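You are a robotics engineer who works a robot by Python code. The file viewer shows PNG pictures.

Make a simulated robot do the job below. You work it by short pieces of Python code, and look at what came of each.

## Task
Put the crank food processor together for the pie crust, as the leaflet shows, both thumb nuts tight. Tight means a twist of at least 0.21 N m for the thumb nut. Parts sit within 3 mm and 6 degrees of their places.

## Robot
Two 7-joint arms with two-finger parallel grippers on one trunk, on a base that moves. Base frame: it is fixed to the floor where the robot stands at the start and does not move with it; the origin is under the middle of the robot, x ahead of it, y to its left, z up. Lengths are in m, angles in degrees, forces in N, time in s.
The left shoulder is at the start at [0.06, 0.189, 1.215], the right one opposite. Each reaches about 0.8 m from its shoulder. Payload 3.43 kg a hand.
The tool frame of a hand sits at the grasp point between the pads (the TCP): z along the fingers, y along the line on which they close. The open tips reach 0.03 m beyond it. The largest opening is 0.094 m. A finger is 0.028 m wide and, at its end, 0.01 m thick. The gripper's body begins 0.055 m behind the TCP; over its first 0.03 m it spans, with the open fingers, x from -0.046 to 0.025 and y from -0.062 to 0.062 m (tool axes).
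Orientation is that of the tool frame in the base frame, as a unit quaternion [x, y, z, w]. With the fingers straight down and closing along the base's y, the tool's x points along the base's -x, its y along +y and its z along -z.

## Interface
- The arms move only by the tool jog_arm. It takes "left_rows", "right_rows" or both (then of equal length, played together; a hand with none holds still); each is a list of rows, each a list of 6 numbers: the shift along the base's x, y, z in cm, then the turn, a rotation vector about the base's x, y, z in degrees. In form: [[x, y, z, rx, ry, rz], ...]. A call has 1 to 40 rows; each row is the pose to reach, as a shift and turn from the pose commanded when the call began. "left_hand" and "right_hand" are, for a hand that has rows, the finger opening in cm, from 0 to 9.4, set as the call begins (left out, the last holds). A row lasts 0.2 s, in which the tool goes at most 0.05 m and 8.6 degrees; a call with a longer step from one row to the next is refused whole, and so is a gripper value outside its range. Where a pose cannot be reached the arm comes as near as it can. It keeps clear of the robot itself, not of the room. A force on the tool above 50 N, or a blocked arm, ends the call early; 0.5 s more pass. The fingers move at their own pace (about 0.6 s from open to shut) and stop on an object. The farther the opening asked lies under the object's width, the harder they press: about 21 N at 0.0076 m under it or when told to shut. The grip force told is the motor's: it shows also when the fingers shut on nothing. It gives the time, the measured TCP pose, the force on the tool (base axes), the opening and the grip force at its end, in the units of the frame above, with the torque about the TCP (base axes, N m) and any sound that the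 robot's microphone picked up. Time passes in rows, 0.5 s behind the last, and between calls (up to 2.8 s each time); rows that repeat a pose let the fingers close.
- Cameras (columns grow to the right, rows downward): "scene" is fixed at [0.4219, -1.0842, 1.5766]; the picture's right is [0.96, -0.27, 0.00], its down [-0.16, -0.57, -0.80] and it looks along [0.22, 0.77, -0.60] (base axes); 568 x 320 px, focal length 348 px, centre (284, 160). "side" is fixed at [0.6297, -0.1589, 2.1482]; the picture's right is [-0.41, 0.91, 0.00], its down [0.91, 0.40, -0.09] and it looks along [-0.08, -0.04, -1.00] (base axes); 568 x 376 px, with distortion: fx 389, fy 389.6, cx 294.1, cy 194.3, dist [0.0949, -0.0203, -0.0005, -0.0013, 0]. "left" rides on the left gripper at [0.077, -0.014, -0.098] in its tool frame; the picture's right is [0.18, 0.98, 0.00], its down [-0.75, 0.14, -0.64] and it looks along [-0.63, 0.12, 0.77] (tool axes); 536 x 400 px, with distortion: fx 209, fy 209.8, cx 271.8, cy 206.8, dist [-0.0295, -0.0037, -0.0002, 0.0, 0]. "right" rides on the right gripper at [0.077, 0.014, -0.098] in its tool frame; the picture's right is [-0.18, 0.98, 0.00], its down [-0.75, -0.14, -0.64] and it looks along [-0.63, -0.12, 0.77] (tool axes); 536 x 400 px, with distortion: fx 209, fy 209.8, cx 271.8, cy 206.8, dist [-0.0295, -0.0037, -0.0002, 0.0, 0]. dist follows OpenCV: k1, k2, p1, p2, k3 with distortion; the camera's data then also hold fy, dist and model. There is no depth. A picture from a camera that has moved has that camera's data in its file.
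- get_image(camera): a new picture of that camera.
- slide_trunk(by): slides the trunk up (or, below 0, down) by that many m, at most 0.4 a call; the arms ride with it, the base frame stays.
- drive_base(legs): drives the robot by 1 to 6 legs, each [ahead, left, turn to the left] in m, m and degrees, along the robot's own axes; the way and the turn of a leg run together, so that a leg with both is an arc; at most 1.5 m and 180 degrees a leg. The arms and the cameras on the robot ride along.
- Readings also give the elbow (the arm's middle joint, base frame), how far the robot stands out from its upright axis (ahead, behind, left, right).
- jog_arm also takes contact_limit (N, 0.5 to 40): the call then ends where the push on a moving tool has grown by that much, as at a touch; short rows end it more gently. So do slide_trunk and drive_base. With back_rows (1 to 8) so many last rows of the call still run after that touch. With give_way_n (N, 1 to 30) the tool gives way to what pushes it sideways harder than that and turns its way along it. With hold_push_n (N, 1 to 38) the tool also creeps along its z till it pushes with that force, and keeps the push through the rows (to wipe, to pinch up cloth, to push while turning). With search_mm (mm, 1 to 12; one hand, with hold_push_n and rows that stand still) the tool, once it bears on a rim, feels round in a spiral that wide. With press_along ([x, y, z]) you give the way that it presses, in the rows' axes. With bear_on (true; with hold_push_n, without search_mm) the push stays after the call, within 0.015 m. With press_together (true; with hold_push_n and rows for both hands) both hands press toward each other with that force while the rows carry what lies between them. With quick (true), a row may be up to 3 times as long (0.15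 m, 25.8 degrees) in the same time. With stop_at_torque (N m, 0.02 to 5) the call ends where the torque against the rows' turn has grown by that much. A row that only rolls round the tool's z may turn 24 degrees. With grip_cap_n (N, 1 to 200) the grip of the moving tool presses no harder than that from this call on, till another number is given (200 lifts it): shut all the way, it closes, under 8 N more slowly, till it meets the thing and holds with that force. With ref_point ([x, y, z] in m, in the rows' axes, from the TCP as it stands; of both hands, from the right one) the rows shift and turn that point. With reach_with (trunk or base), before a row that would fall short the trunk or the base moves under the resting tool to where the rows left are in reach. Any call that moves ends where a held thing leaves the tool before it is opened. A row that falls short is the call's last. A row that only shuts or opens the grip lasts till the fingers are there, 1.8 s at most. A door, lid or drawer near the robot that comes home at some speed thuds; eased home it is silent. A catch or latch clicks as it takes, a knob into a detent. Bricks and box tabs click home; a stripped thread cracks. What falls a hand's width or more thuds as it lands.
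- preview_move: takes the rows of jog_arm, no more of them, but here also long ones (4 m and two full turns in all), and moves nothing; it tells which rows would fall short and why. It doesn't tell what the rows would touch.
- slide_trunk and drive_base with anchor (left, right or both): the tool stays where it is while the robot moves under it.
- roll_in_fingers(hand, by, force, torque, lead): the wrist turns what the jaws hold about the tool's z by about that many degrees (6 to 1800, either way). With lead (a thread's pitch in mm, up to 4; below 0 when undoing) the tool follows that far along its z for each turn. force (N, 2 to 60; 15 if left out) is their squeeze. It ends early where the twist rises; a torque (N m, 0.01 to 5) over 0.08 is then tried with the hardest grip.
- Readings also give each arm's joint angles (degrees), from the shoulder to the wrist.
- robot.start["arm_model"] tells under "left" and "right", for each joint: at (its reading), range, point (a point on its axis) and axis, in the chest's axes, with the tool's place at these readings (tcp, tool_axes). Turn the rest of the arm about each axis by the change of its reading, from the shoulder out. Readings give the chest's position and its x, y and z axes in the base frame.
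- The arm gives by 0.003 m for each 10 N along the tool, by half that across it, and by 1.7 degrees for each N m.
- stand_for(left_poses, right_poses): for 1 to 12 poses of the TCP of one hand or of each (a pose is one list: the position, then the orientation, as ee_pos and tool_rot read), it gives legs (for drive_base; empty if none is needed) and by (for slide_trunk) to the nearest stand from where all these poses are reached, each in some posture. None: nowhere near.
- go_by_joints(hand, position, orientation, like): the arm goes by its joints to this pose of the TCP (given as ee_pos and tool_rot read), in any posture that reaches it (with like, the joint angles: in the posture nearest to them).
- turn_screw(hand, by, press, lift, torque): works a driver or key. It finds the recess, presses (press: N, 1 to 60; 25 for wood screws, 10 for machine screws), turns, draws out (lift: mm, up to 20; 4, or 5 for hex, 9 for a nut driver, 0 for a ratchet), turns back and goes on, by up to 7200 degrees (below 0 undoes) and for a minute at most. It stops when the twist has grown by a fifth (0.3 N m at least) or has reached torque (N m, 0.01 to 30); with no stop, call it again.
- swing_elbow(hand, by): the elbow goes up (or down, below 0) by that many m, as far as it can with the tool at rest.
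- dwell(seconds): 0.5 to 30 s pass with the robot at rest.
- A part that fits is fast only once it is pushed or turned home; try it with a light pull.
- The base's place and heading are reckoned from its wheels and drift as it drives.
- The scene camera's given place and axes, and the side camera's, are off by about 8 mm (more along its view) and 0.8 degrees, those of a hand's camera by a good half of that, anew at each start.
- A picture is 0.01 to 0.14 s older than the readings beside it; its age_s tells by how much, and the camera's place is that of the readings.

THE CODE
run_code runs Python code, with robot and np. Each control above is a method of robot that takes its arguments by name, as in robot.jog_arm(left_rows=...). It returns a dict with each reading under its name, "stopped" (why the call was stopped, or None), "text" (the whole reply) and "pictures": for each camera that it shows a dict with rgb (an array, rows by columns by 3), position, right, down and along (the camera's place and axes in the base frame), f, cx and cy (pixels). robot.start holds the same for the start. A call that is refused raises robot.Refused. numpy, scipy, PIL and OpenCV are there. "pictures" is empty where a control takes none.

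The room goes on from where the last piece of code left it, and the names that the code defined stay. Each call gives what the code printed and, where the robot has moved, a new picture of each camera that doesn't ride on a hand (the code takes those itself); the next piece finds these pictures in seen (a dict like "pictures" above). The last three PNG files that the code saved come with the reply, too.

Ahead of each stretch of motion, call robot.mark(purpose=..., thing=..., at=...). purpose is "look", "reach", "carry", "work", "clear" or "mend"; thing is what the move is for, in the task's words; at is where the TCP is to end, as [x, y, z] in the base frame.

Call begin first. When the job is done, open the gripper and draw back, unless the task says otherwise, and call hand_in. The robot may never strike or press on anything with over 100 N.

Request:
begin()

```text
The code runs in /workdir/runs/start0.
clock: 0.0
left_ee_pos: [0.3493, 0.0168, 1.181]
left_tool_rot: [0.0, 1.0, -0.001, 0.0]
left_ft_force: [-0.3, 0.0, -0.3]
left_wrist_torque: [-0.02, -0.02, 0.0]
left_width: 0.094
left_gripper_force: 0.2
left_joint angles: [-30.6, 8.2, 6.3, 111.4, 0.0, 54.1, 30.6]
left_elbow: [0.1454, 0.1393, 1.5153]
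right_ee_pos: [0.3071, -0.2774, 1.1999]
right_tool_rot: [0.0, 1.0, 0.0, -0.001]
right_ft_force: [-0.5, 0.0, 0.4]
right_wrist_torque: [0.02, 0.01, 0.0]
right_width: 0.094
right_gripper_force: 0.2
right_joint angles: [19.6, -4.1, 2.8, 126.2, 0.0, 55.0, -19.6]
right_elbow: [0.0808, -0.1977, 1.533]
trunk travel left (down, up): [-0.787, 0.203]
robot x, y, heading: [-0.0019, 0.0006, 0.1]
stands out: [0.402, 0.23, 0.278, 0.339]
chest position: [0.0003, -0.002, 1.2161]
chest axes: [[1.0, 0.0, -0.0007], [0.0, 1.0, 0.0006], [0.0007, -0.0006, 1.0]]
at 0 s; pictures: scene, side
```

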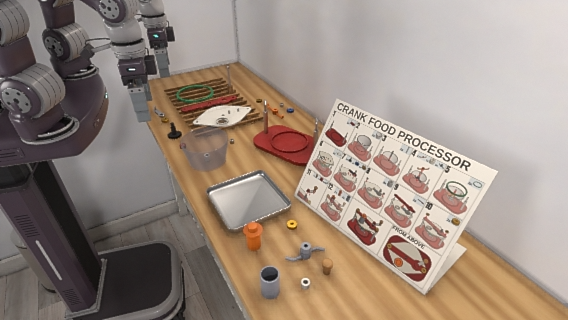

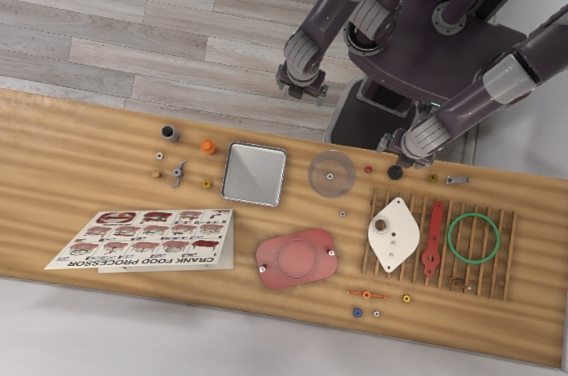

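```python
from PIL import Image
import cv2, json
print(robot.start.keys())
print(robot.start['arm_model'])
P={}
for c in ['scene','side','left','right']:
    r=robot.get_image(camera=c)
    P[c]=r['pictures'][c]
    print(c,{k:v for k,v in P[c].items() if k!='rgb'})
def save(a,name,s=1,box=None):
    if isinstance(a,dict): a=a['rgb']
    im=Image.fromarray(np.asarray(a).astype(np.uint8))
    if box: im=im.crop(box)
    im=im.resize((int(im.width*s),int(im.height*s)),Image.LANCZOS)
    im.save(name)
save(P['scene'],'a.png',6,(280,90,510,300))
save(P['left'],'b.png',2)
save(P['right'],'c.png',2)
```

```text
dict_keys(['stopped', 'text', 'clock', 'left_ee_pos', 'left_tool_rot', 'left_ft_force', 'left_wrist_torque', 'left_width', 'left_gripper_force', 'left_joint angles', 'left_elbow', 'right_ee_pos', 'right_tool_rot', 'right_ft_force', 'right_wrist_torque', 'right_width', 'right_gripper_force', 'right_joint angles', 'right_elbow', 'trunk travel left (down, up)', 'robot x, y, heading', 'stands out', 'chest position', 'chest axes', 'pictures', 'arm_model'])
{'left': {'at': [-30.59, 8.24, 6.3, 111.37, 0.03, 54.08, 30.56], 'range': [[-129.0, 129.0], [-18.0, 155.0], [-26.0, 95.0], [2.0, 147.0], [-164.0, 164.0], [-115.0, 55.0], [-172.0, 172.0]], 'point': [[0.0592, 0.1895, -0.0997], [0.0592, 0.1895, 0.0003], [0.0786, 0.1781, 0.1575], [0.1417, 0.1408, 0.3025], [0.2196, 0.0947, 0.2799], [0.3479, 0.0188, 0.1722], [0.348, 0.0188, 0.1022]], 'axis': [[-0.0007, 0.0006, 1.0], [0.5089, 0.8608, -0.0001], [0.5089, 0.8608, -0.0001], [0.5089, 0.8608, -0.0001], [-0.6976, 0.4126, 0.5858], [0.5087, 0.8609, -0.0005], [-0.0007, 0.001, 1.0]], 'slides': [False, False, False, False, False, False, False], 'tcp': [0.3481, 0.0186, -0.0328], 'tool_axes': [[-1.0, 0.0002, -0.0007], [0.0002, 1.0, -0.001], [0.0007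, -0.001, -1.0]]}, 'right': {'at': [19.58, -4.08, 2.84, 126.23, -0.01, 55.0, -19.57], 'range': [[-129.0, 129.0], [-18.0, 155.0], [-26.0, 95.0], [2.0, 147.0], [-164.0, 164.0], [-115.0, 55.0], [-172.0, 172.0]], 'point': [[0.0592, -0.1882, -0.0994], [0.0592, -0.1881, 0.0006], [0.0484, -0.1842, 0.1589], [0.0777, -0.1946, 0.3184], [0.1633, -0.225, 0.2973], [0.3053, -0.2756, 0.1919], [0.3054, -0.2756, 0.1219]], 'axis': [[0.0007, -0.0006, -1.0], [0.3351, 0.9422, -0.0003], [0.3351, 0.9422, -0.0003], [0.3351, 0.9422, -0.0003], [0.7723, -0.2748, -0.5727], [0.335, 0.9422, -0.0004], [0.0008, -0.0007, -1.0]], 'slides': [False, False, False, False, False, False, False], 'tcp': [0.3055, -0.2757, -0.0131], 'tool_axes': [[-1.0, 0.0, -0.0008], [0.0, 1.0, -0.0007], [0.0008, -0.0007, -1.0]]}}
scene {'position': array([ 0.4219, -1.0842,  1.5766]), 'right': array([ 0.9629, -0.27  ,  0.    ]), 'down': array([-0.1612, -0.5749, -0.8022]), 'along': array([ 0.2166,  0.7724, -0.5971]), 'f': 348.0, 'cx': 284.0, 'cy': 160.0, 'age_s': 0.109}
side {'position': array([ 0.6297, -0.1589,  2.1482]), 'right': array([-0.4053,  0.9142,  0.    ]), 'down': array([ 0.9105,  0.4037, -0.0899]), 'along': array([-0.0822, -0.0365, -0.9959]), 'f': 389.0, 'cx': 294.1, 'cy': 194.3, 'fy': 389.6, 'dist': array([ 0.0949, -0.0203, -0.0005, -0.0013,  0.    ]), 'model': 'radial', 'age_s': 0.08}
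left {'position': array([0.274 , 0.0036, 1.2785]), 'right': array([-1.832e-01,  9.831e-01, -4.000e-04]), 'down': array([0.7542, 0.1408, 0.6414]), 'along': array([ 0.6306,  0.1172, -0.7671]), 'f': 209.0, 'cx': 271.8, 'cy': 206.8, 'fy': 209.8, 'dist': array([-0.0295, -0.0037, -0.0002,  0.    ,  0.    ]), 'model': 'radial', 'age_s': 0.029}
right {'position': array([ 0.2301, -0.2639,  1.2977]), 'right': array([ 1.849e-01,  9.828e-01, -1.000e-04]), 'down': array([ 0.7528, -0.1416,  0.6428]), 'along': array([ 0.6317, -0.1189, -0.7661]), 'f': 209.0, 'cx': 271.8, 'cy': 206.8, 'fy': 209.8, 'dist': array([-0.0295, -0.0037, -0.0002,  0.    ,  0.    ]), 'model': 'radial', 'age_s': 0.033}
at 0 s; pictures: a.png, b.png, c.png
```

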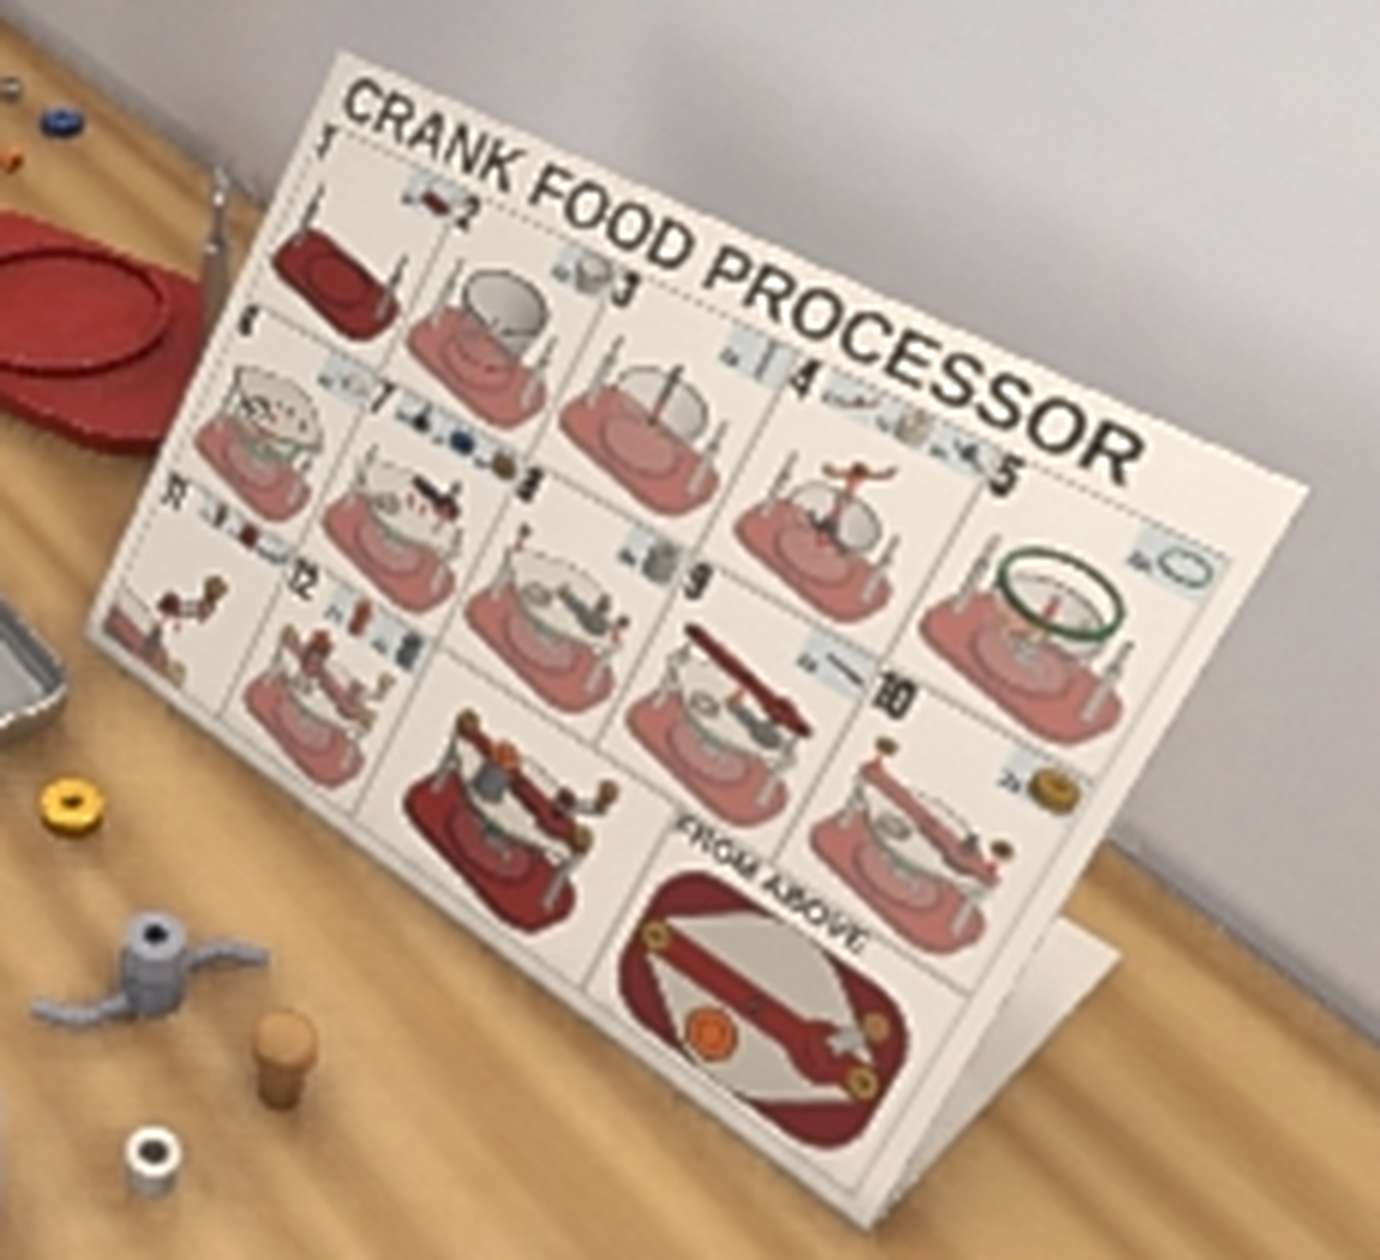

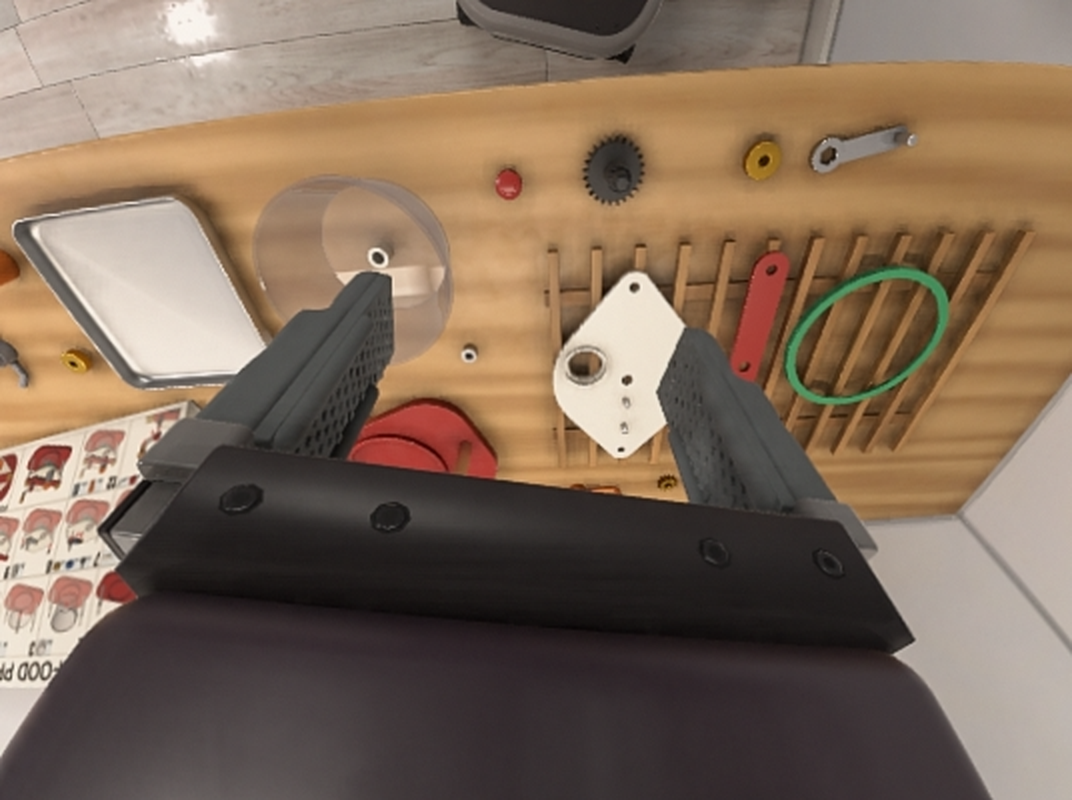

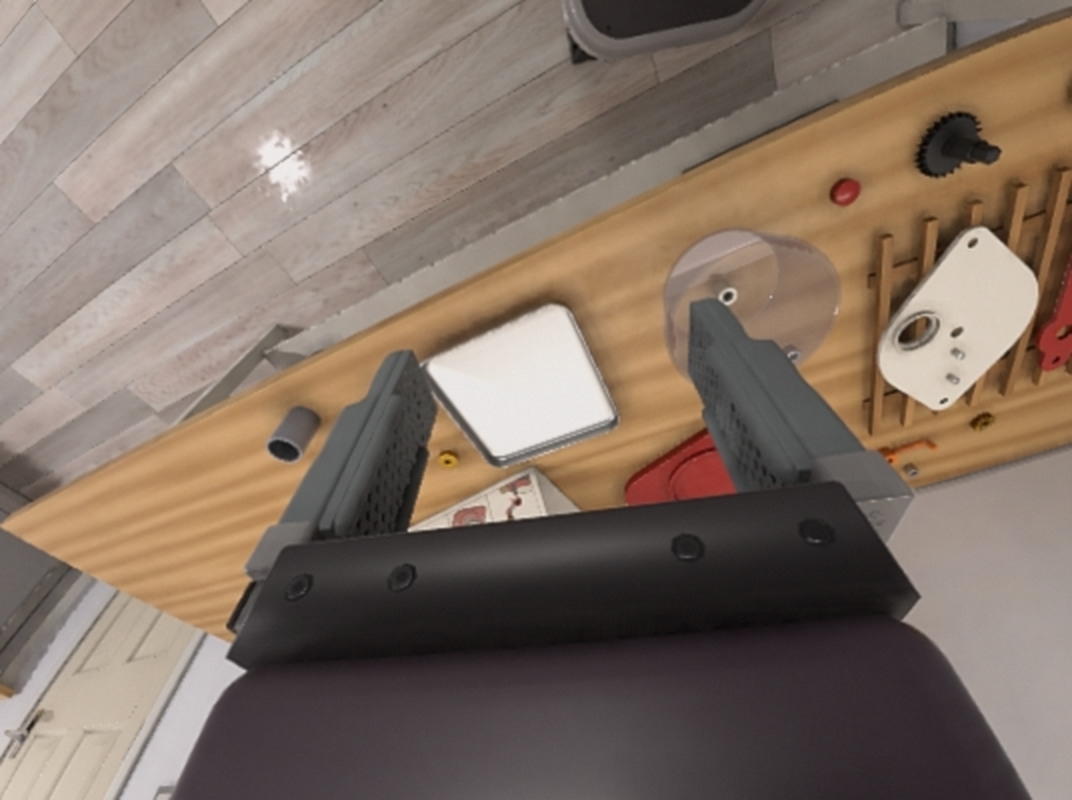

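```python
def avg(c,n=12):
    A=[]
    for i in range(n):
        p=robot.get_image(camera=c)['pictures'][c]
        A.append(p['rgb'].astype(float))
    p=dict(p); p['rgb']=np.mean(A,0); p['std']=np.std(A,0).mean()
    return p
S0={c:avg(c) for c in ['scene','side','left','right']}
print({c:S0[c]['std'] for c in S0})
save(S0['side'],'a.png',6,(300,130,530,340))
save(S0['side'],'b.png',5,(30,110,300,300))
save(S0['scene'],'c.png',7,(140,50,340,200))
```

```text
{'scene': np.float64(0.7624107671387368), 'side': np.float64(0.7343053214456295), 'left': np.float64(4.8164167516263605), 'right': np.float64(6.181321215370589)}
at 0 s; pictures: a.png, b.png, c.png
```

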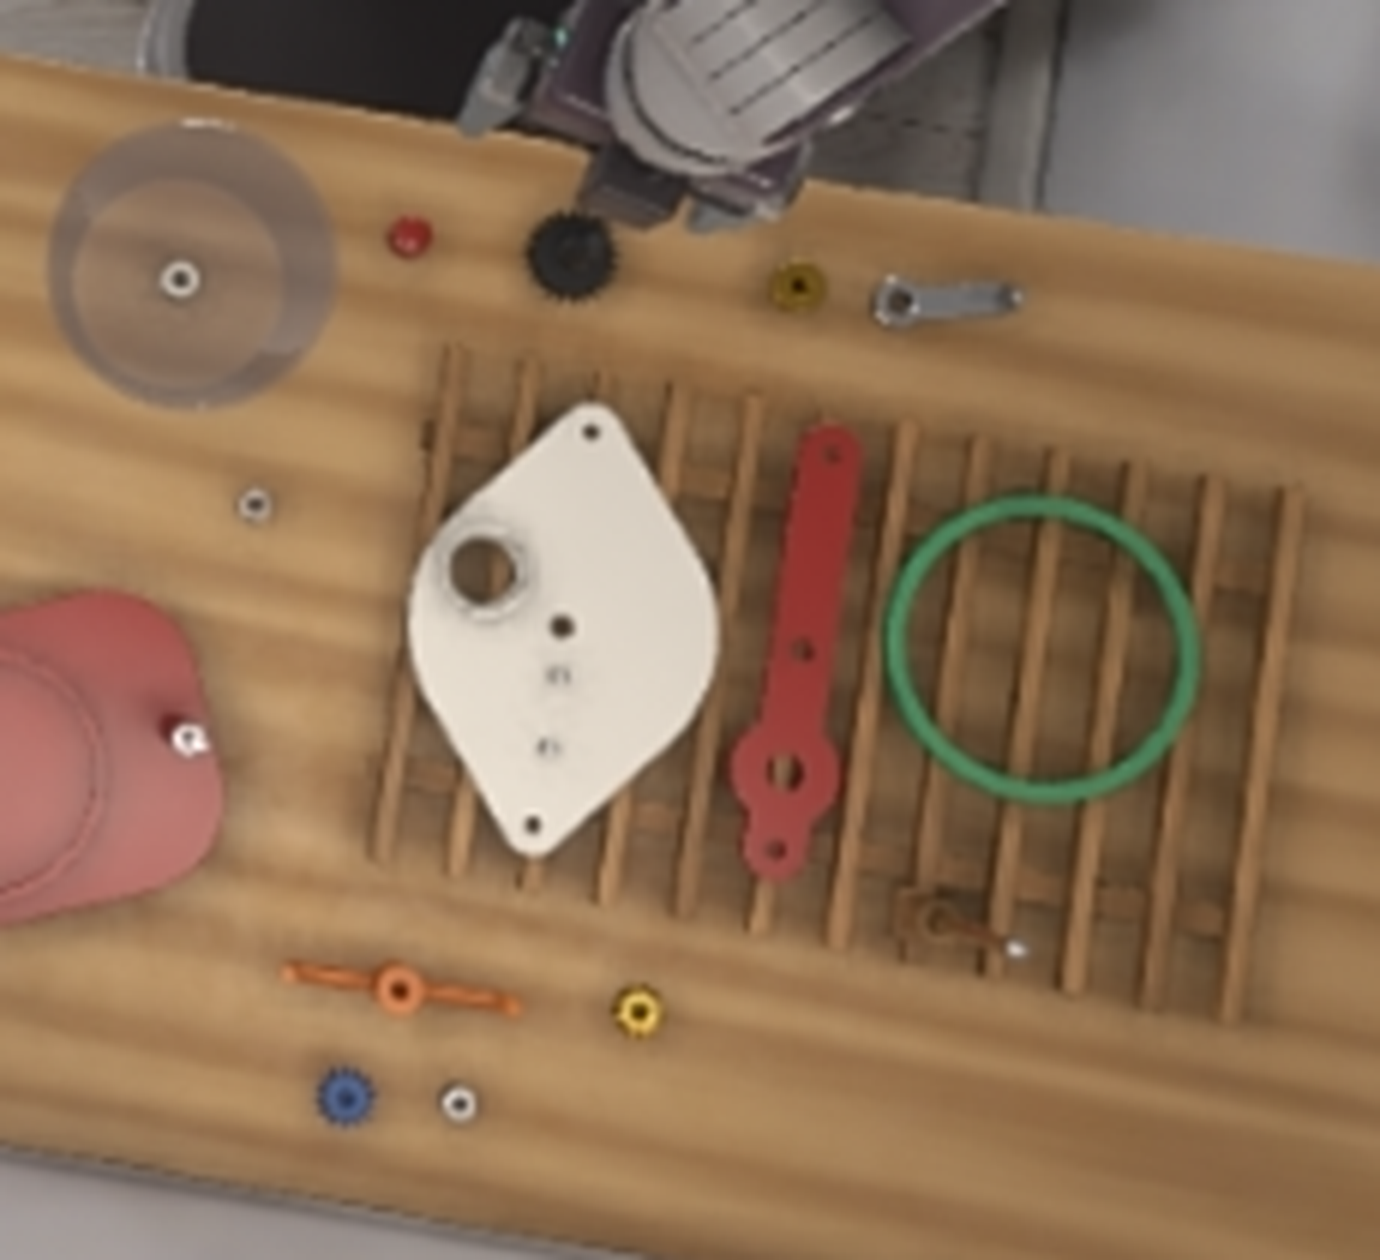

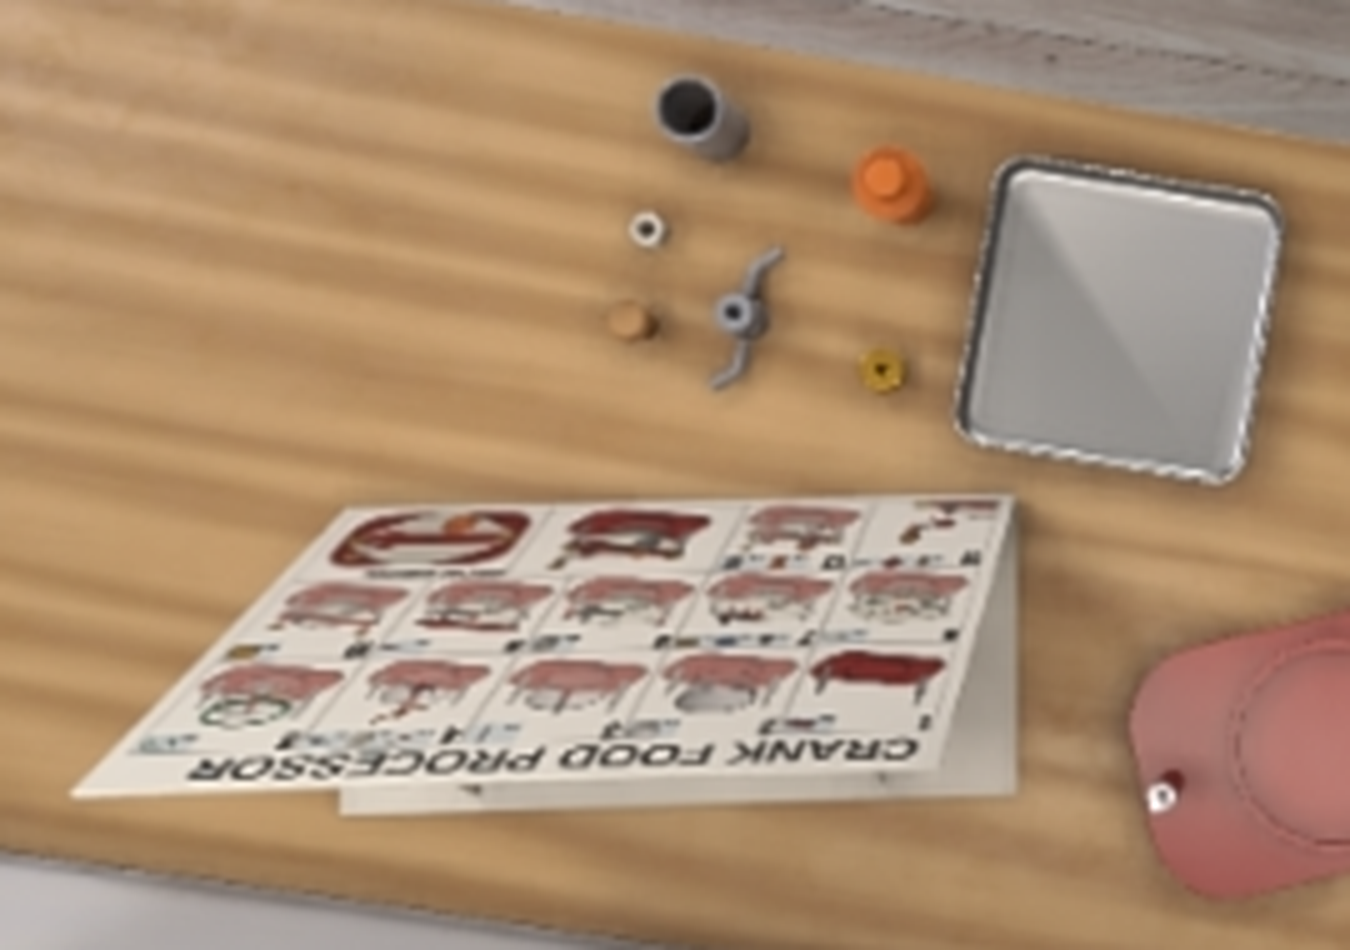

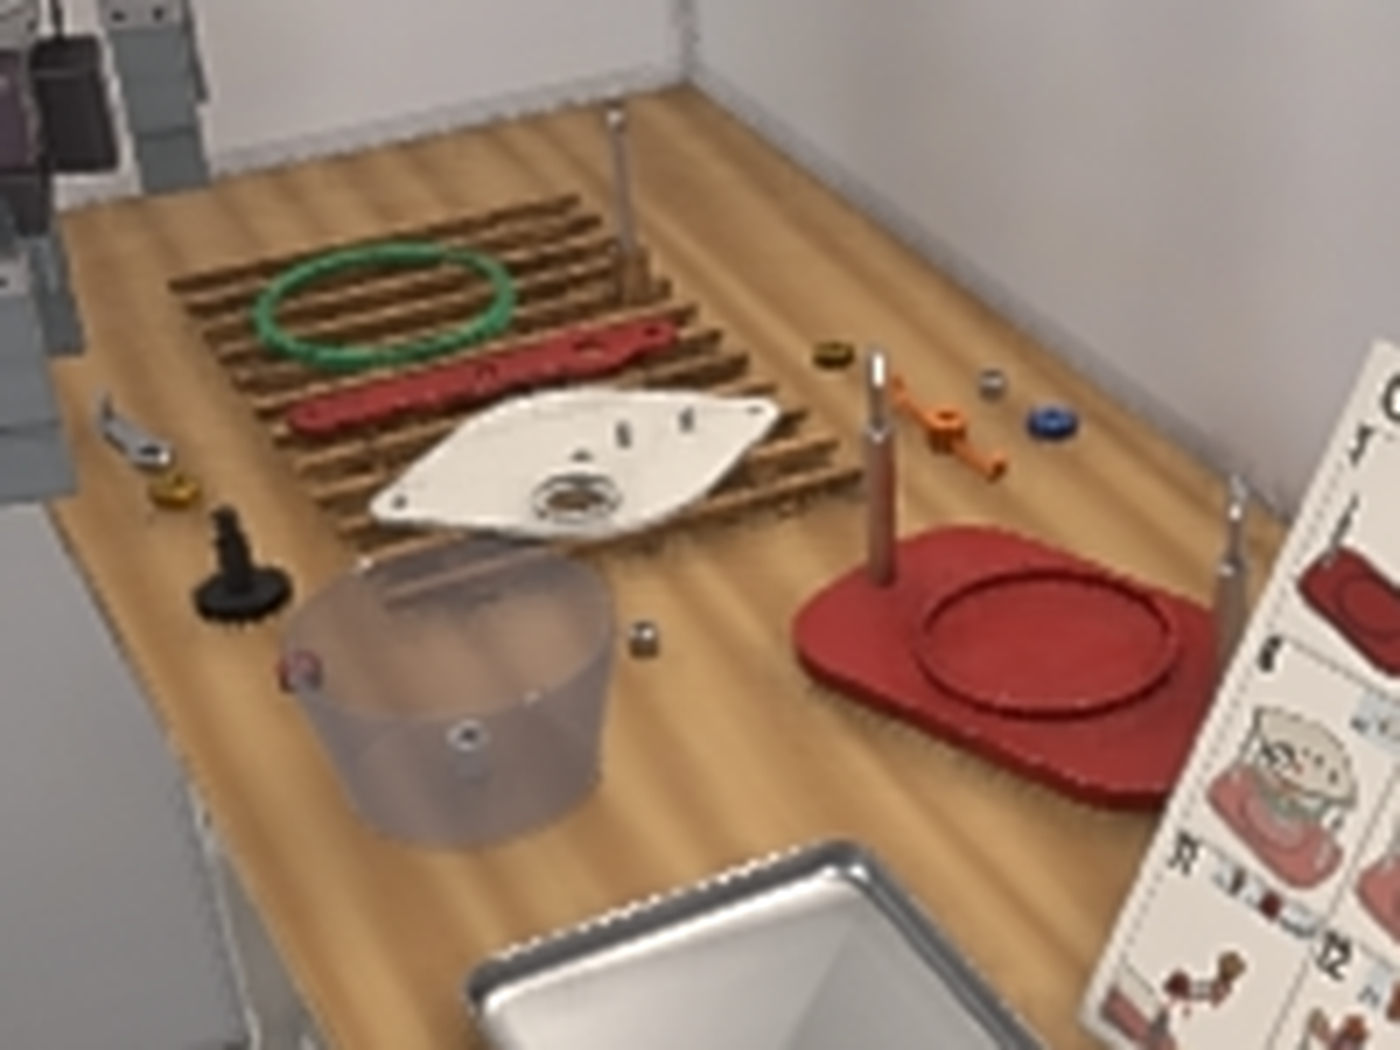

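```python
from scipy.spatial.transform import Rotation as Rot
from scipy.optimize import least_squares
def camR(p):
    R=np.array([p['right'],p['down'],p['along']],float)
    u,s,vt=np.linalg.svd(R); return u@vt
def Kd(p):
    K=np.array([[p['f'],0,p['cx']],[0,p.get('fy',p['f']),p['cy']],[0,0,1.]])
    return K,np.array(p.get('dist',np.zeros(5)),float)
def proj(p,X):
    X=np.atleast_2d(np.asarray(X,float)); R=camR(p);K,d=Kd(p)
    c=(X-p['position'])@R.T
    x=c[:,0]/c[:,2];y=c[:,1]/c[:,2];r2=x*x+y*y
    k=1+d[0]*r2+d[1]*r2**2+d[4]*r2**3
    xd=x*k+2*d[2]*x*y+d[3]*(r2+2*x*x); yd=y*k+d[2]*(r2+2*y*y)+2*d[3]*x*y
    return np.c_[K[0,0]*xd+K[0,2],K[1,1]*yd+K[1,2]]
def ray(p,uv):
    K,d=Kd(p); uv=np.atleast_2d(np.asarray(uv,float))
    n=cv2.undistortPointsIter(uv.reshape(-1,1,2),K,d,None,None,(cv2.TERM_CRITERIA_COUNT|cv2.TERM_CRITERIA_EPS,100,1e-10)).reshape(-1,2)
    v=np.c_[n,np.ones(len(n))]@camR(p)
    return v/np.linalg.norm(v,axis=1,keepdims=True)
def onz(p,uv,z):
    v=ray(p,uv); t=(z-p['position'][2])/v[:,2]
    o=p['position']+v*t[:,None]
    return o[0] if len(o)==1 else o
def tri(obs):
    A=np.zeros((3,3));b=np.zeros(3)
    for p,uv in obs:
        v=ray(p,uv)[0];M=np.eye(3)-np.outer(v,v);A+=M;b+=M@p['position']
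    X=np.linalg.solve(A,b)
    return X,[np.round(proj(p,X)[0]-uv,1) for p,uv in obs]
np.set_printoptions(precision=4,suppress=True,linewidth=160)
def cp(uv,s,box): return np.array(uv,float)/s+np.array(box[:2])-0.5
sa=lambda u,v:cp((u,v),6,(300,130)); sb=lambda u,v:cp((u,v),5,(30,110)); sc=lambda u,v:cp((u,v),7,(140,50))
h2=lambda u,v:cp((u,v),2,(0,0))
sd,sn,L0,R0=S0['side'],S0['scene'],S0['left'],S0['right']
for n,o in dict(
 bowlboss=[(sd,sa(180,279)),(sn,sc(467,736)),(L0,h2(378,257)),(R0,h2(728,296))],
 lidh1=[(sd,sa(591,432)),(sn,sc(398,501)),(L0,h2(634,287)),(R0,h2(972,243))],
 lidh2=[(sd,sa(533,825)),(sn,sc(755,411)),(L0,h2(621,450)),(R0,h2(943,401))],
 lidc=[(sd,sa(562,627)),(sn,sc(582,455)),(L0,h2(627,380)),(R0,h2(957,332))],
 spacer=[(sd,sa(254,505)),(sn,sc(643,632)),(L0,h2(468,355))],
 nut=[(sd,sa(798,286)),(sn,sc(174,486)),(L0,h2(763,161))],
 shaft=[(sd,sa(1016,947)),(sn,sc(616,110))],
 post1=[(sd,sa(196,742)),(sn,sc(878,350))],
 post2=[(sd,sb(1158,802)),(sn,sc(1240,478))],
 blue=[(sd,sa(346,1097)),(sn,sc(1052,418))],
 ).items(): print(n,*tri(o))
src=np.array([cp(q,6,(280,90)) for q in [(340,50),(1310,488),(872,1228),(85,630)]],np.float32)
H=cv2.getPerspectiveTransform(src,np.float32([[0,0],[1500,0],[1500,1000],[0,1000]]))
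w=cv2.warpPerspective(sn['rgb'].astype(np.float32),H,(1500,1000),flags=cv2.INTER_LANCZOS4)
save(np.clip(w,0,255),'a.png')
```

```text
bowlboss [ 0.4285 -0.1208  0.9095] [array([0.9, 0.7]), array([ 0.6, -0.6]), array([-1.8,  0.6]), array([-1.1, -2.5])]
lidh1 [0.4145 0.1088 0.9086] [array([0.6, 0.2]), array([ 0.8, -0.3]), array([-2.6,  0.5]), array([ 1.7, -2.9])]
lidh2 [0.6174 0.1595 0.9079] [array([0.5, 0.7]), array([ 0. , -0.3]), array([-1.8, -0.3]), array([ 0.9, -1. ])]
lidc [0.5158 0.1346 0.9078] [array([0.7, 0.4]), array([ 0.3, -0.4]), array([-2.1,  0.2]), array([ 1. , -1.8])]
spacer [ 0.5216 -0.0363  0.8953] [array([0.7, 0.5]), array([ 0.1, -0. ]), array([-1.3, -0.6])]
nut [0.2947 0.1822 0.8957] [array([1., 0.]), array([ 0.6, -0.3]), array([-1.8, -1.6])]
shaft [0.5763 0.3534 1.0171] [array([ 0.1, -0.1]), array([0.1, 0. ])]
post1 [ 0.6479 -0.0338  1.0349] [array([-0.2,  0.3]), array([-0.3,  0. ])]
post2 [ 0.7729 -0.1989  1.035 ] [array([-0.6,  0.7]), array([-0.9,  0.1])]
blue [0.7845 0.1244 0.8956] [array([-0.1,  0.2]), array([-0.2,  0. ])]
at 0 s; pictures: a.png
```

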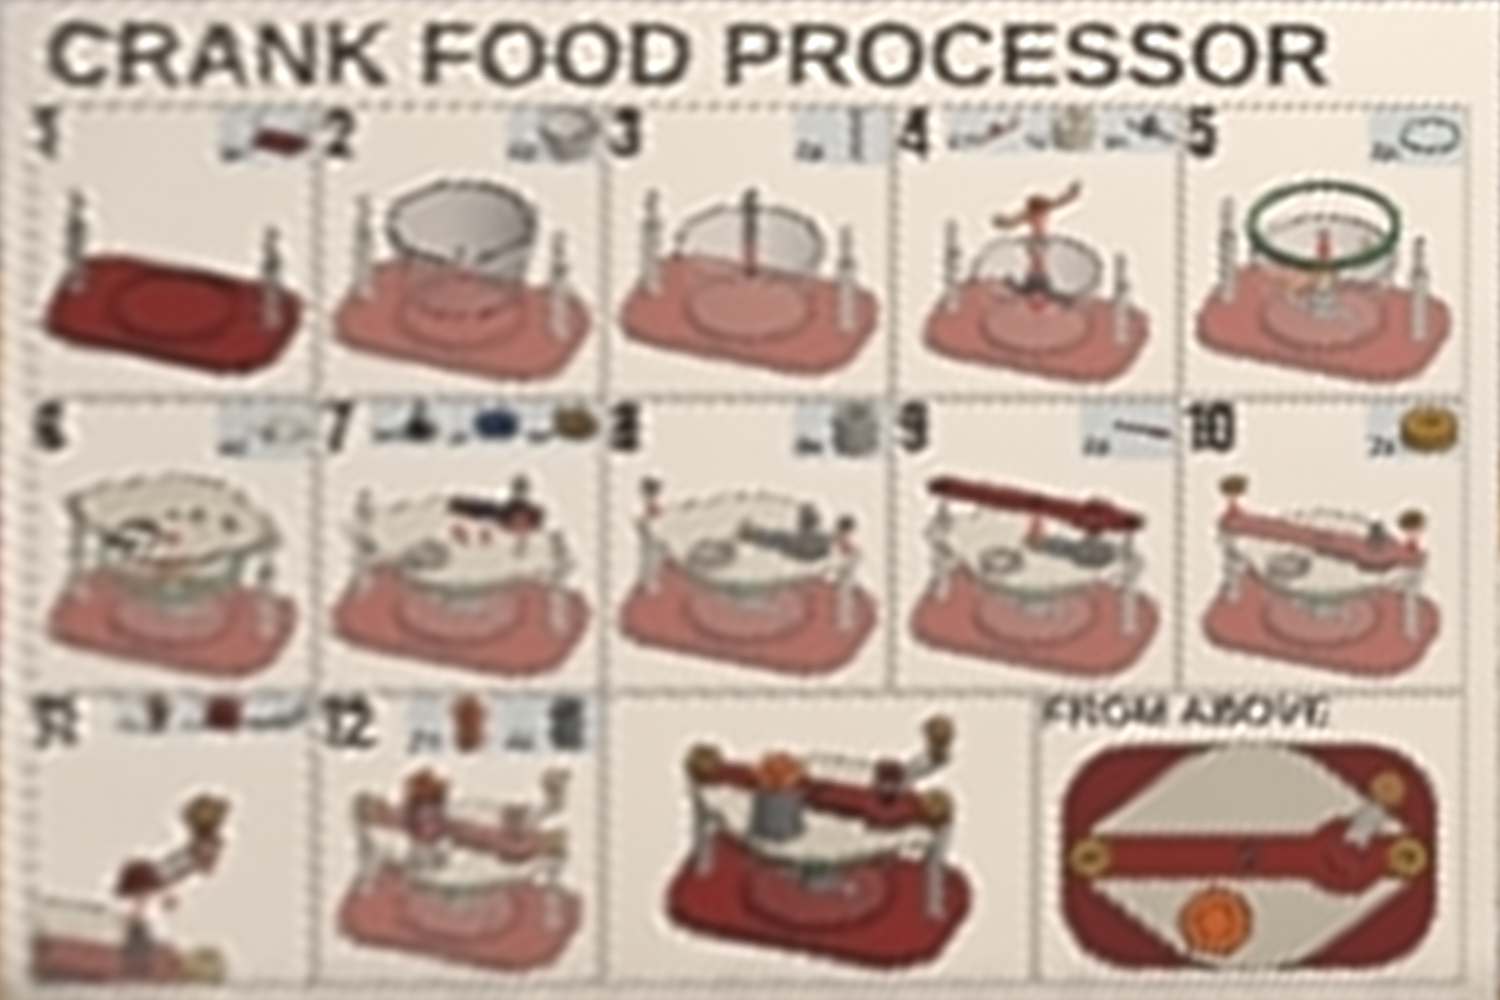

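```python
ZT=0.883
parts=dict(bowl=(sa(180,279),.91),cap=(sa(409,237),.895),bgear=(sa(571,255),.89),nutA=(sa(798,286),.893),crankhub=(sa(899,301),.89),crankpin=(sa(1015,297),.905),
spA=(sa(254,505),.895),spB=(sa(459,1104),.895),blue=(sa(346,1097),.893),ygear=(sa(639,1012),.893),orange=(sa(400,990),.9),ring=(sa(1043,650),.908),
br1=(sa(832,455),.908),brc=(sa(802,650),.908),brh=(sa(785,773),.908),br2=(sa(776,850),.908),lidtube=(sa(483,570),.908),pin1=(sa(558,676),.915),pin2=(sa(549,748),.915),
tube=(sb(688,108),.94),pusher=(sb(883,178),.96),wsp=(sb(646,229),.9),knob=(sb(628,321),.92),blade=(sb(733,313),.91),nutB=(sb(881,370),.893),
tray1=(sb(1005,160),.895),tray2=(sb(1285,200),.895),tray3=(sb(1240,487),.895),tray4=(sb(955,438),.895),
lf1=(sb(1013,497),ZT),lf2=(sb(343,508),ZT),lf3=(sb(1017,793),ZT),lf4=(sb(340,813),ZT),
edge1=((0,88),ZT),edge2=((568,183),ZT),back1=((0,275),ZT),back2=((560,366),ZT))
for k,(uv,z) in parts.items(): print(k,onz(sd,uv,z))
print(tri([(sd,sb(940,770)),(sn,cp((340,50),6,(280,90)))]))
print(tri([(sd,sb(72,795)),(sn,cp((1310,488),6,(280,90)))]))
print(tri([(sd,sb(1013,497)),(sn,cp((85,630),6,(280,90)))]))
print(tri([(sd,sb(343,508)),(sn,cp((872,1228),6,(280,90)))]))
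# top-down map
def ortho(p,z,x0,x1,y0,y1,res):
    xs=np.arange(x1,x0,-res); ys=np.arange(y1,y0,-res)
    X,Y=np.meshgrid(xs,ys,indexing='ij')
    P3=np.c_[X.ravel(),Y.ravel(),np.full(X.size,z)]
    uv=proj(p,P3).reshape(X.shape+(2,)).astype(np.float32)
    return np.clip(cv2.remap(np.asarray(p['rgb'],np.float32),uv[...,0],uv[...,1],cv2.INTER_CUBIC),0,255).astype(np.uint8)
o=ortho(sd,ZT+.01,0.0,1.1,-0.9,0.6,0.001).copy()
for x in np.arange(0,1.11,.1):
    cv2.line(o,(0,int((1.1-x)*1000)),(1500,int((1.1-x)*1000)),(255,255,255),1); cv2.putText(o,'%.1f'%x,(5,int((1.1-x)*1000)-3),0,.5,(255,255,0))
for y in np.arange(-.9,.61,.1):
    cv2.line(o,(int((.6-y)*1000),0),(int((.6-y)*1000),1100),(255,255,255),1); cv2.putText(o,'%.1f'%y,(int((.6-y)*1000)+3,15),0,.5,(255,255,0))
save(o,'a.png')
save(S0['scene'],'b.png',10,(225,205,345,310))
save(L0,'c.png',4,(110,40,536,270))
```

```text
bowl [ 0.4277 -0.1243  0.91  ]
cap [ 0.3544 -0.02    0.895 ]
bgear [0.3273 0.0641 0.89  ]
nutA [0.2951 0.1801 0.893 ]
crankhub [0.2804 0.2325 0.89  ]
crankpin [0.2586 0.2816 0.905 ]
spA [ 0.5211 -0.0391  0.895 ]
spB [0.763  0.1792 0.895 ]
blue [0.7841 0.1252 0.893 ]
ygear [0.6818 0.2469 0.893 ]
orange [0.7222 0.1284 0.9   ]
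ring [0.4254 0.3611 0.908 ]
br1 [0.3749 0.2258 0.908 ]
brc [0.4757 0.2497 0.908 ]
brh [0.5381 0.2651 0.908 ]
br2 [0.5765 0.2754 0.908 ]
lidtube [0.5048 0.0832 0.908 ]
pin1 [0.5404 0.1383 0.915 ]
pin2 [0.5765 0.1481 0.915 ]
tube [ 0.5098 -0.6458  0.94  ]
pusher [ 0.5026 -0.5117  0.96  ]
wsp [ 0.5881 -0.6526  0.9   ]
knob [ 0.6461 -0.6297  0.92  ]
blade [ 0.615 -0.576  0.91 ]
nutB [ 0.6099 -0.48    0.893 ]
tray1 [ 0.4526 -0.4641  0.895 ]
tray2 [ 0.4023 -0.2869  0.895 ]
tray3 [ 0.5852 -0.2372  0.895 ]
tray4 [ 0.6306 -0.4177  0.895 ]
lf1 [ 0.6503 -0.3699  0.883 ]
lf2 [ 0.8268 -0.7528  0.883 ]
lf3 [ 0.8204 -0.288   0.883 ]
lf4 [ 0.9975 -0.668   0.883 ]
edge1 [ 0.5946 -1.1975  0.883 ]
edge2 [0.1424 0.571  0.883 ]
back1 [ 1.1164 -0.9268  0.883 ]
back2 [0.6741 0.7351 0.883 ]
(array([ 0.7863, -0.3012,  1.1509]), [array([-0.3,  0.3]), array([-0.4,  0.1])])
(array([ 0.9644, -0.6822,  1.1518]), [array([-2.,  1.]), array([-2.5,  0.5])])
(array([ 0.6509, -0.3685,  0.8927]), [array([-0.2,  0.2]), array([-0.3,  0. ])])
(array([ 0.8286, -0.7502,  0.8928]), [array([-1.1,  0.7]), array([-1.8,  0.1])])
at 0 s; pictures: a.png, b.png, c.png
```

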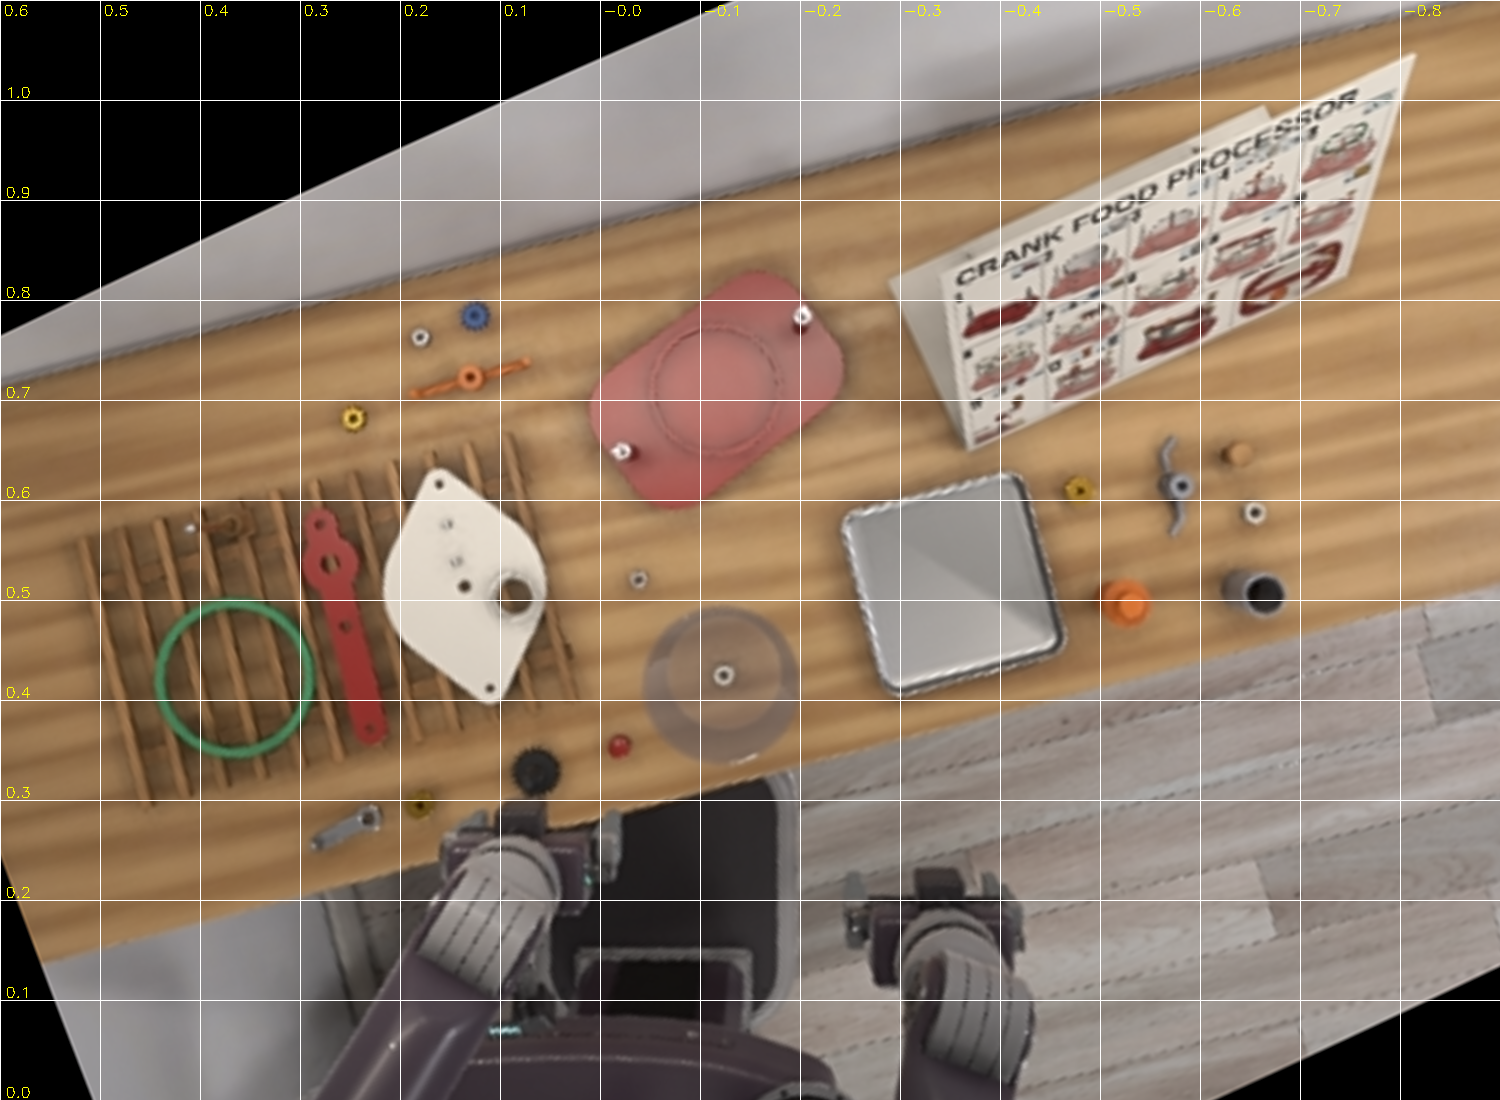

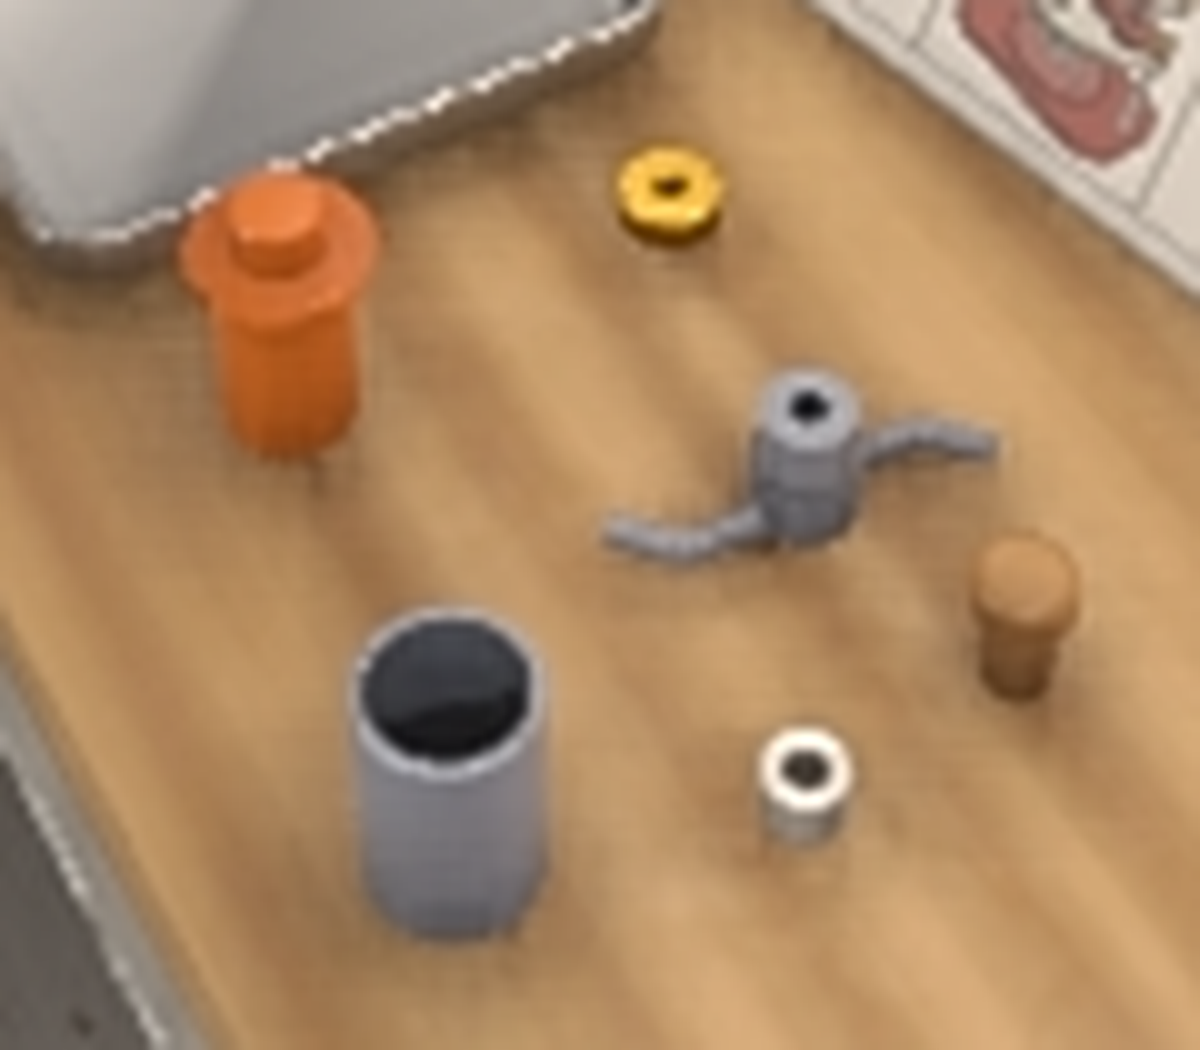

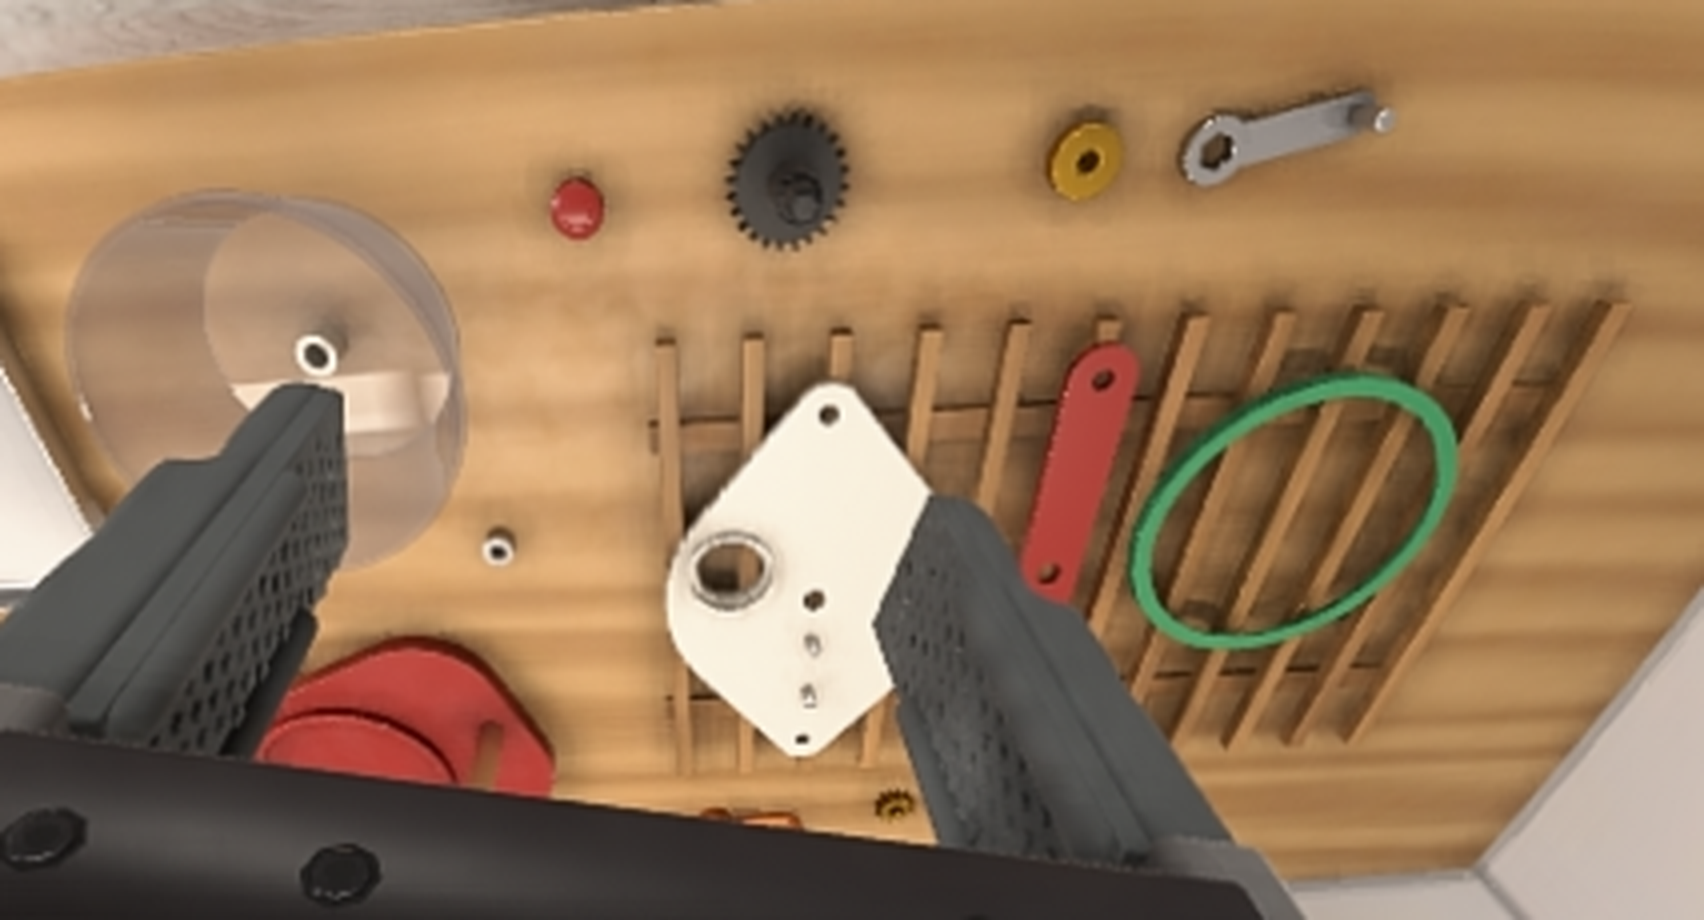

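```python
save(S0['scene'],'a.png',4,(0,0,300,320))
save(S0['side'],'b.png',4,(250,0,568,200))
save(R0,'c.png',3,(100,0,536,260))
def qdown(yaw=0,tilt=0):
    # yaw about z; tilt>0 leans the fingers forward (away from the camera side)
    return (Rot.from_euler('z',yaw,degrees=True)*Rot.from_euler('y',-tilt,degrees=True)*Rot.from_quat([0,1,0,0]))
print(qdown(0,20).as_matrix())
def pose(p,yaw=0,tilt=0): return list(map(float,p))+list(map(float,qdown(yaw,tilt).as_quat()))
for name,kw in [('post2 R',dict(right_poses=[pose([.773,-.199,1.04])])),('post2 L',dict(left_poses=[pose([.773,-.199,1.04])])),
   ('blue L',dict(left_poses=[pose([.784,.125,.91])])),('c R',dict(right_poses=[pose([.71,-.116,.95])])),('c L',dict(left_poses=[pose([.71,-.116,.95])]))]:
    r=robot.stand_for(**kw); print(name,r['text'])
```

```text
[[-0.9397  0.      0.342 ]
 [ 0.      1.      0.    ]
 [-0.342   0.     -0.9397]]
post2 R legs: [[0.15, 0.0, 0.0], [0.0, 0.0, 15.0]]
by: 0.0
post2 L legs: [[0.15, -0.3, 0.0], [0.0, 0.0, -30.0]]
by: 0.0
blue L legs: [[0.15, -0.15, 0.0], [0.0, 0.0, -60.0]]
by: 0.0
c R legs: [[0.15, 0.0, 0.0], [0.0, 0.0, 15.0]]
by: 0.0
c L legs: [[0.15, -0.3, 0.0], [0.0, 0.0, -15.0]]
by: 0.0
at 0 s; pictures: scene, side, a.png, b.png, c.png
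```

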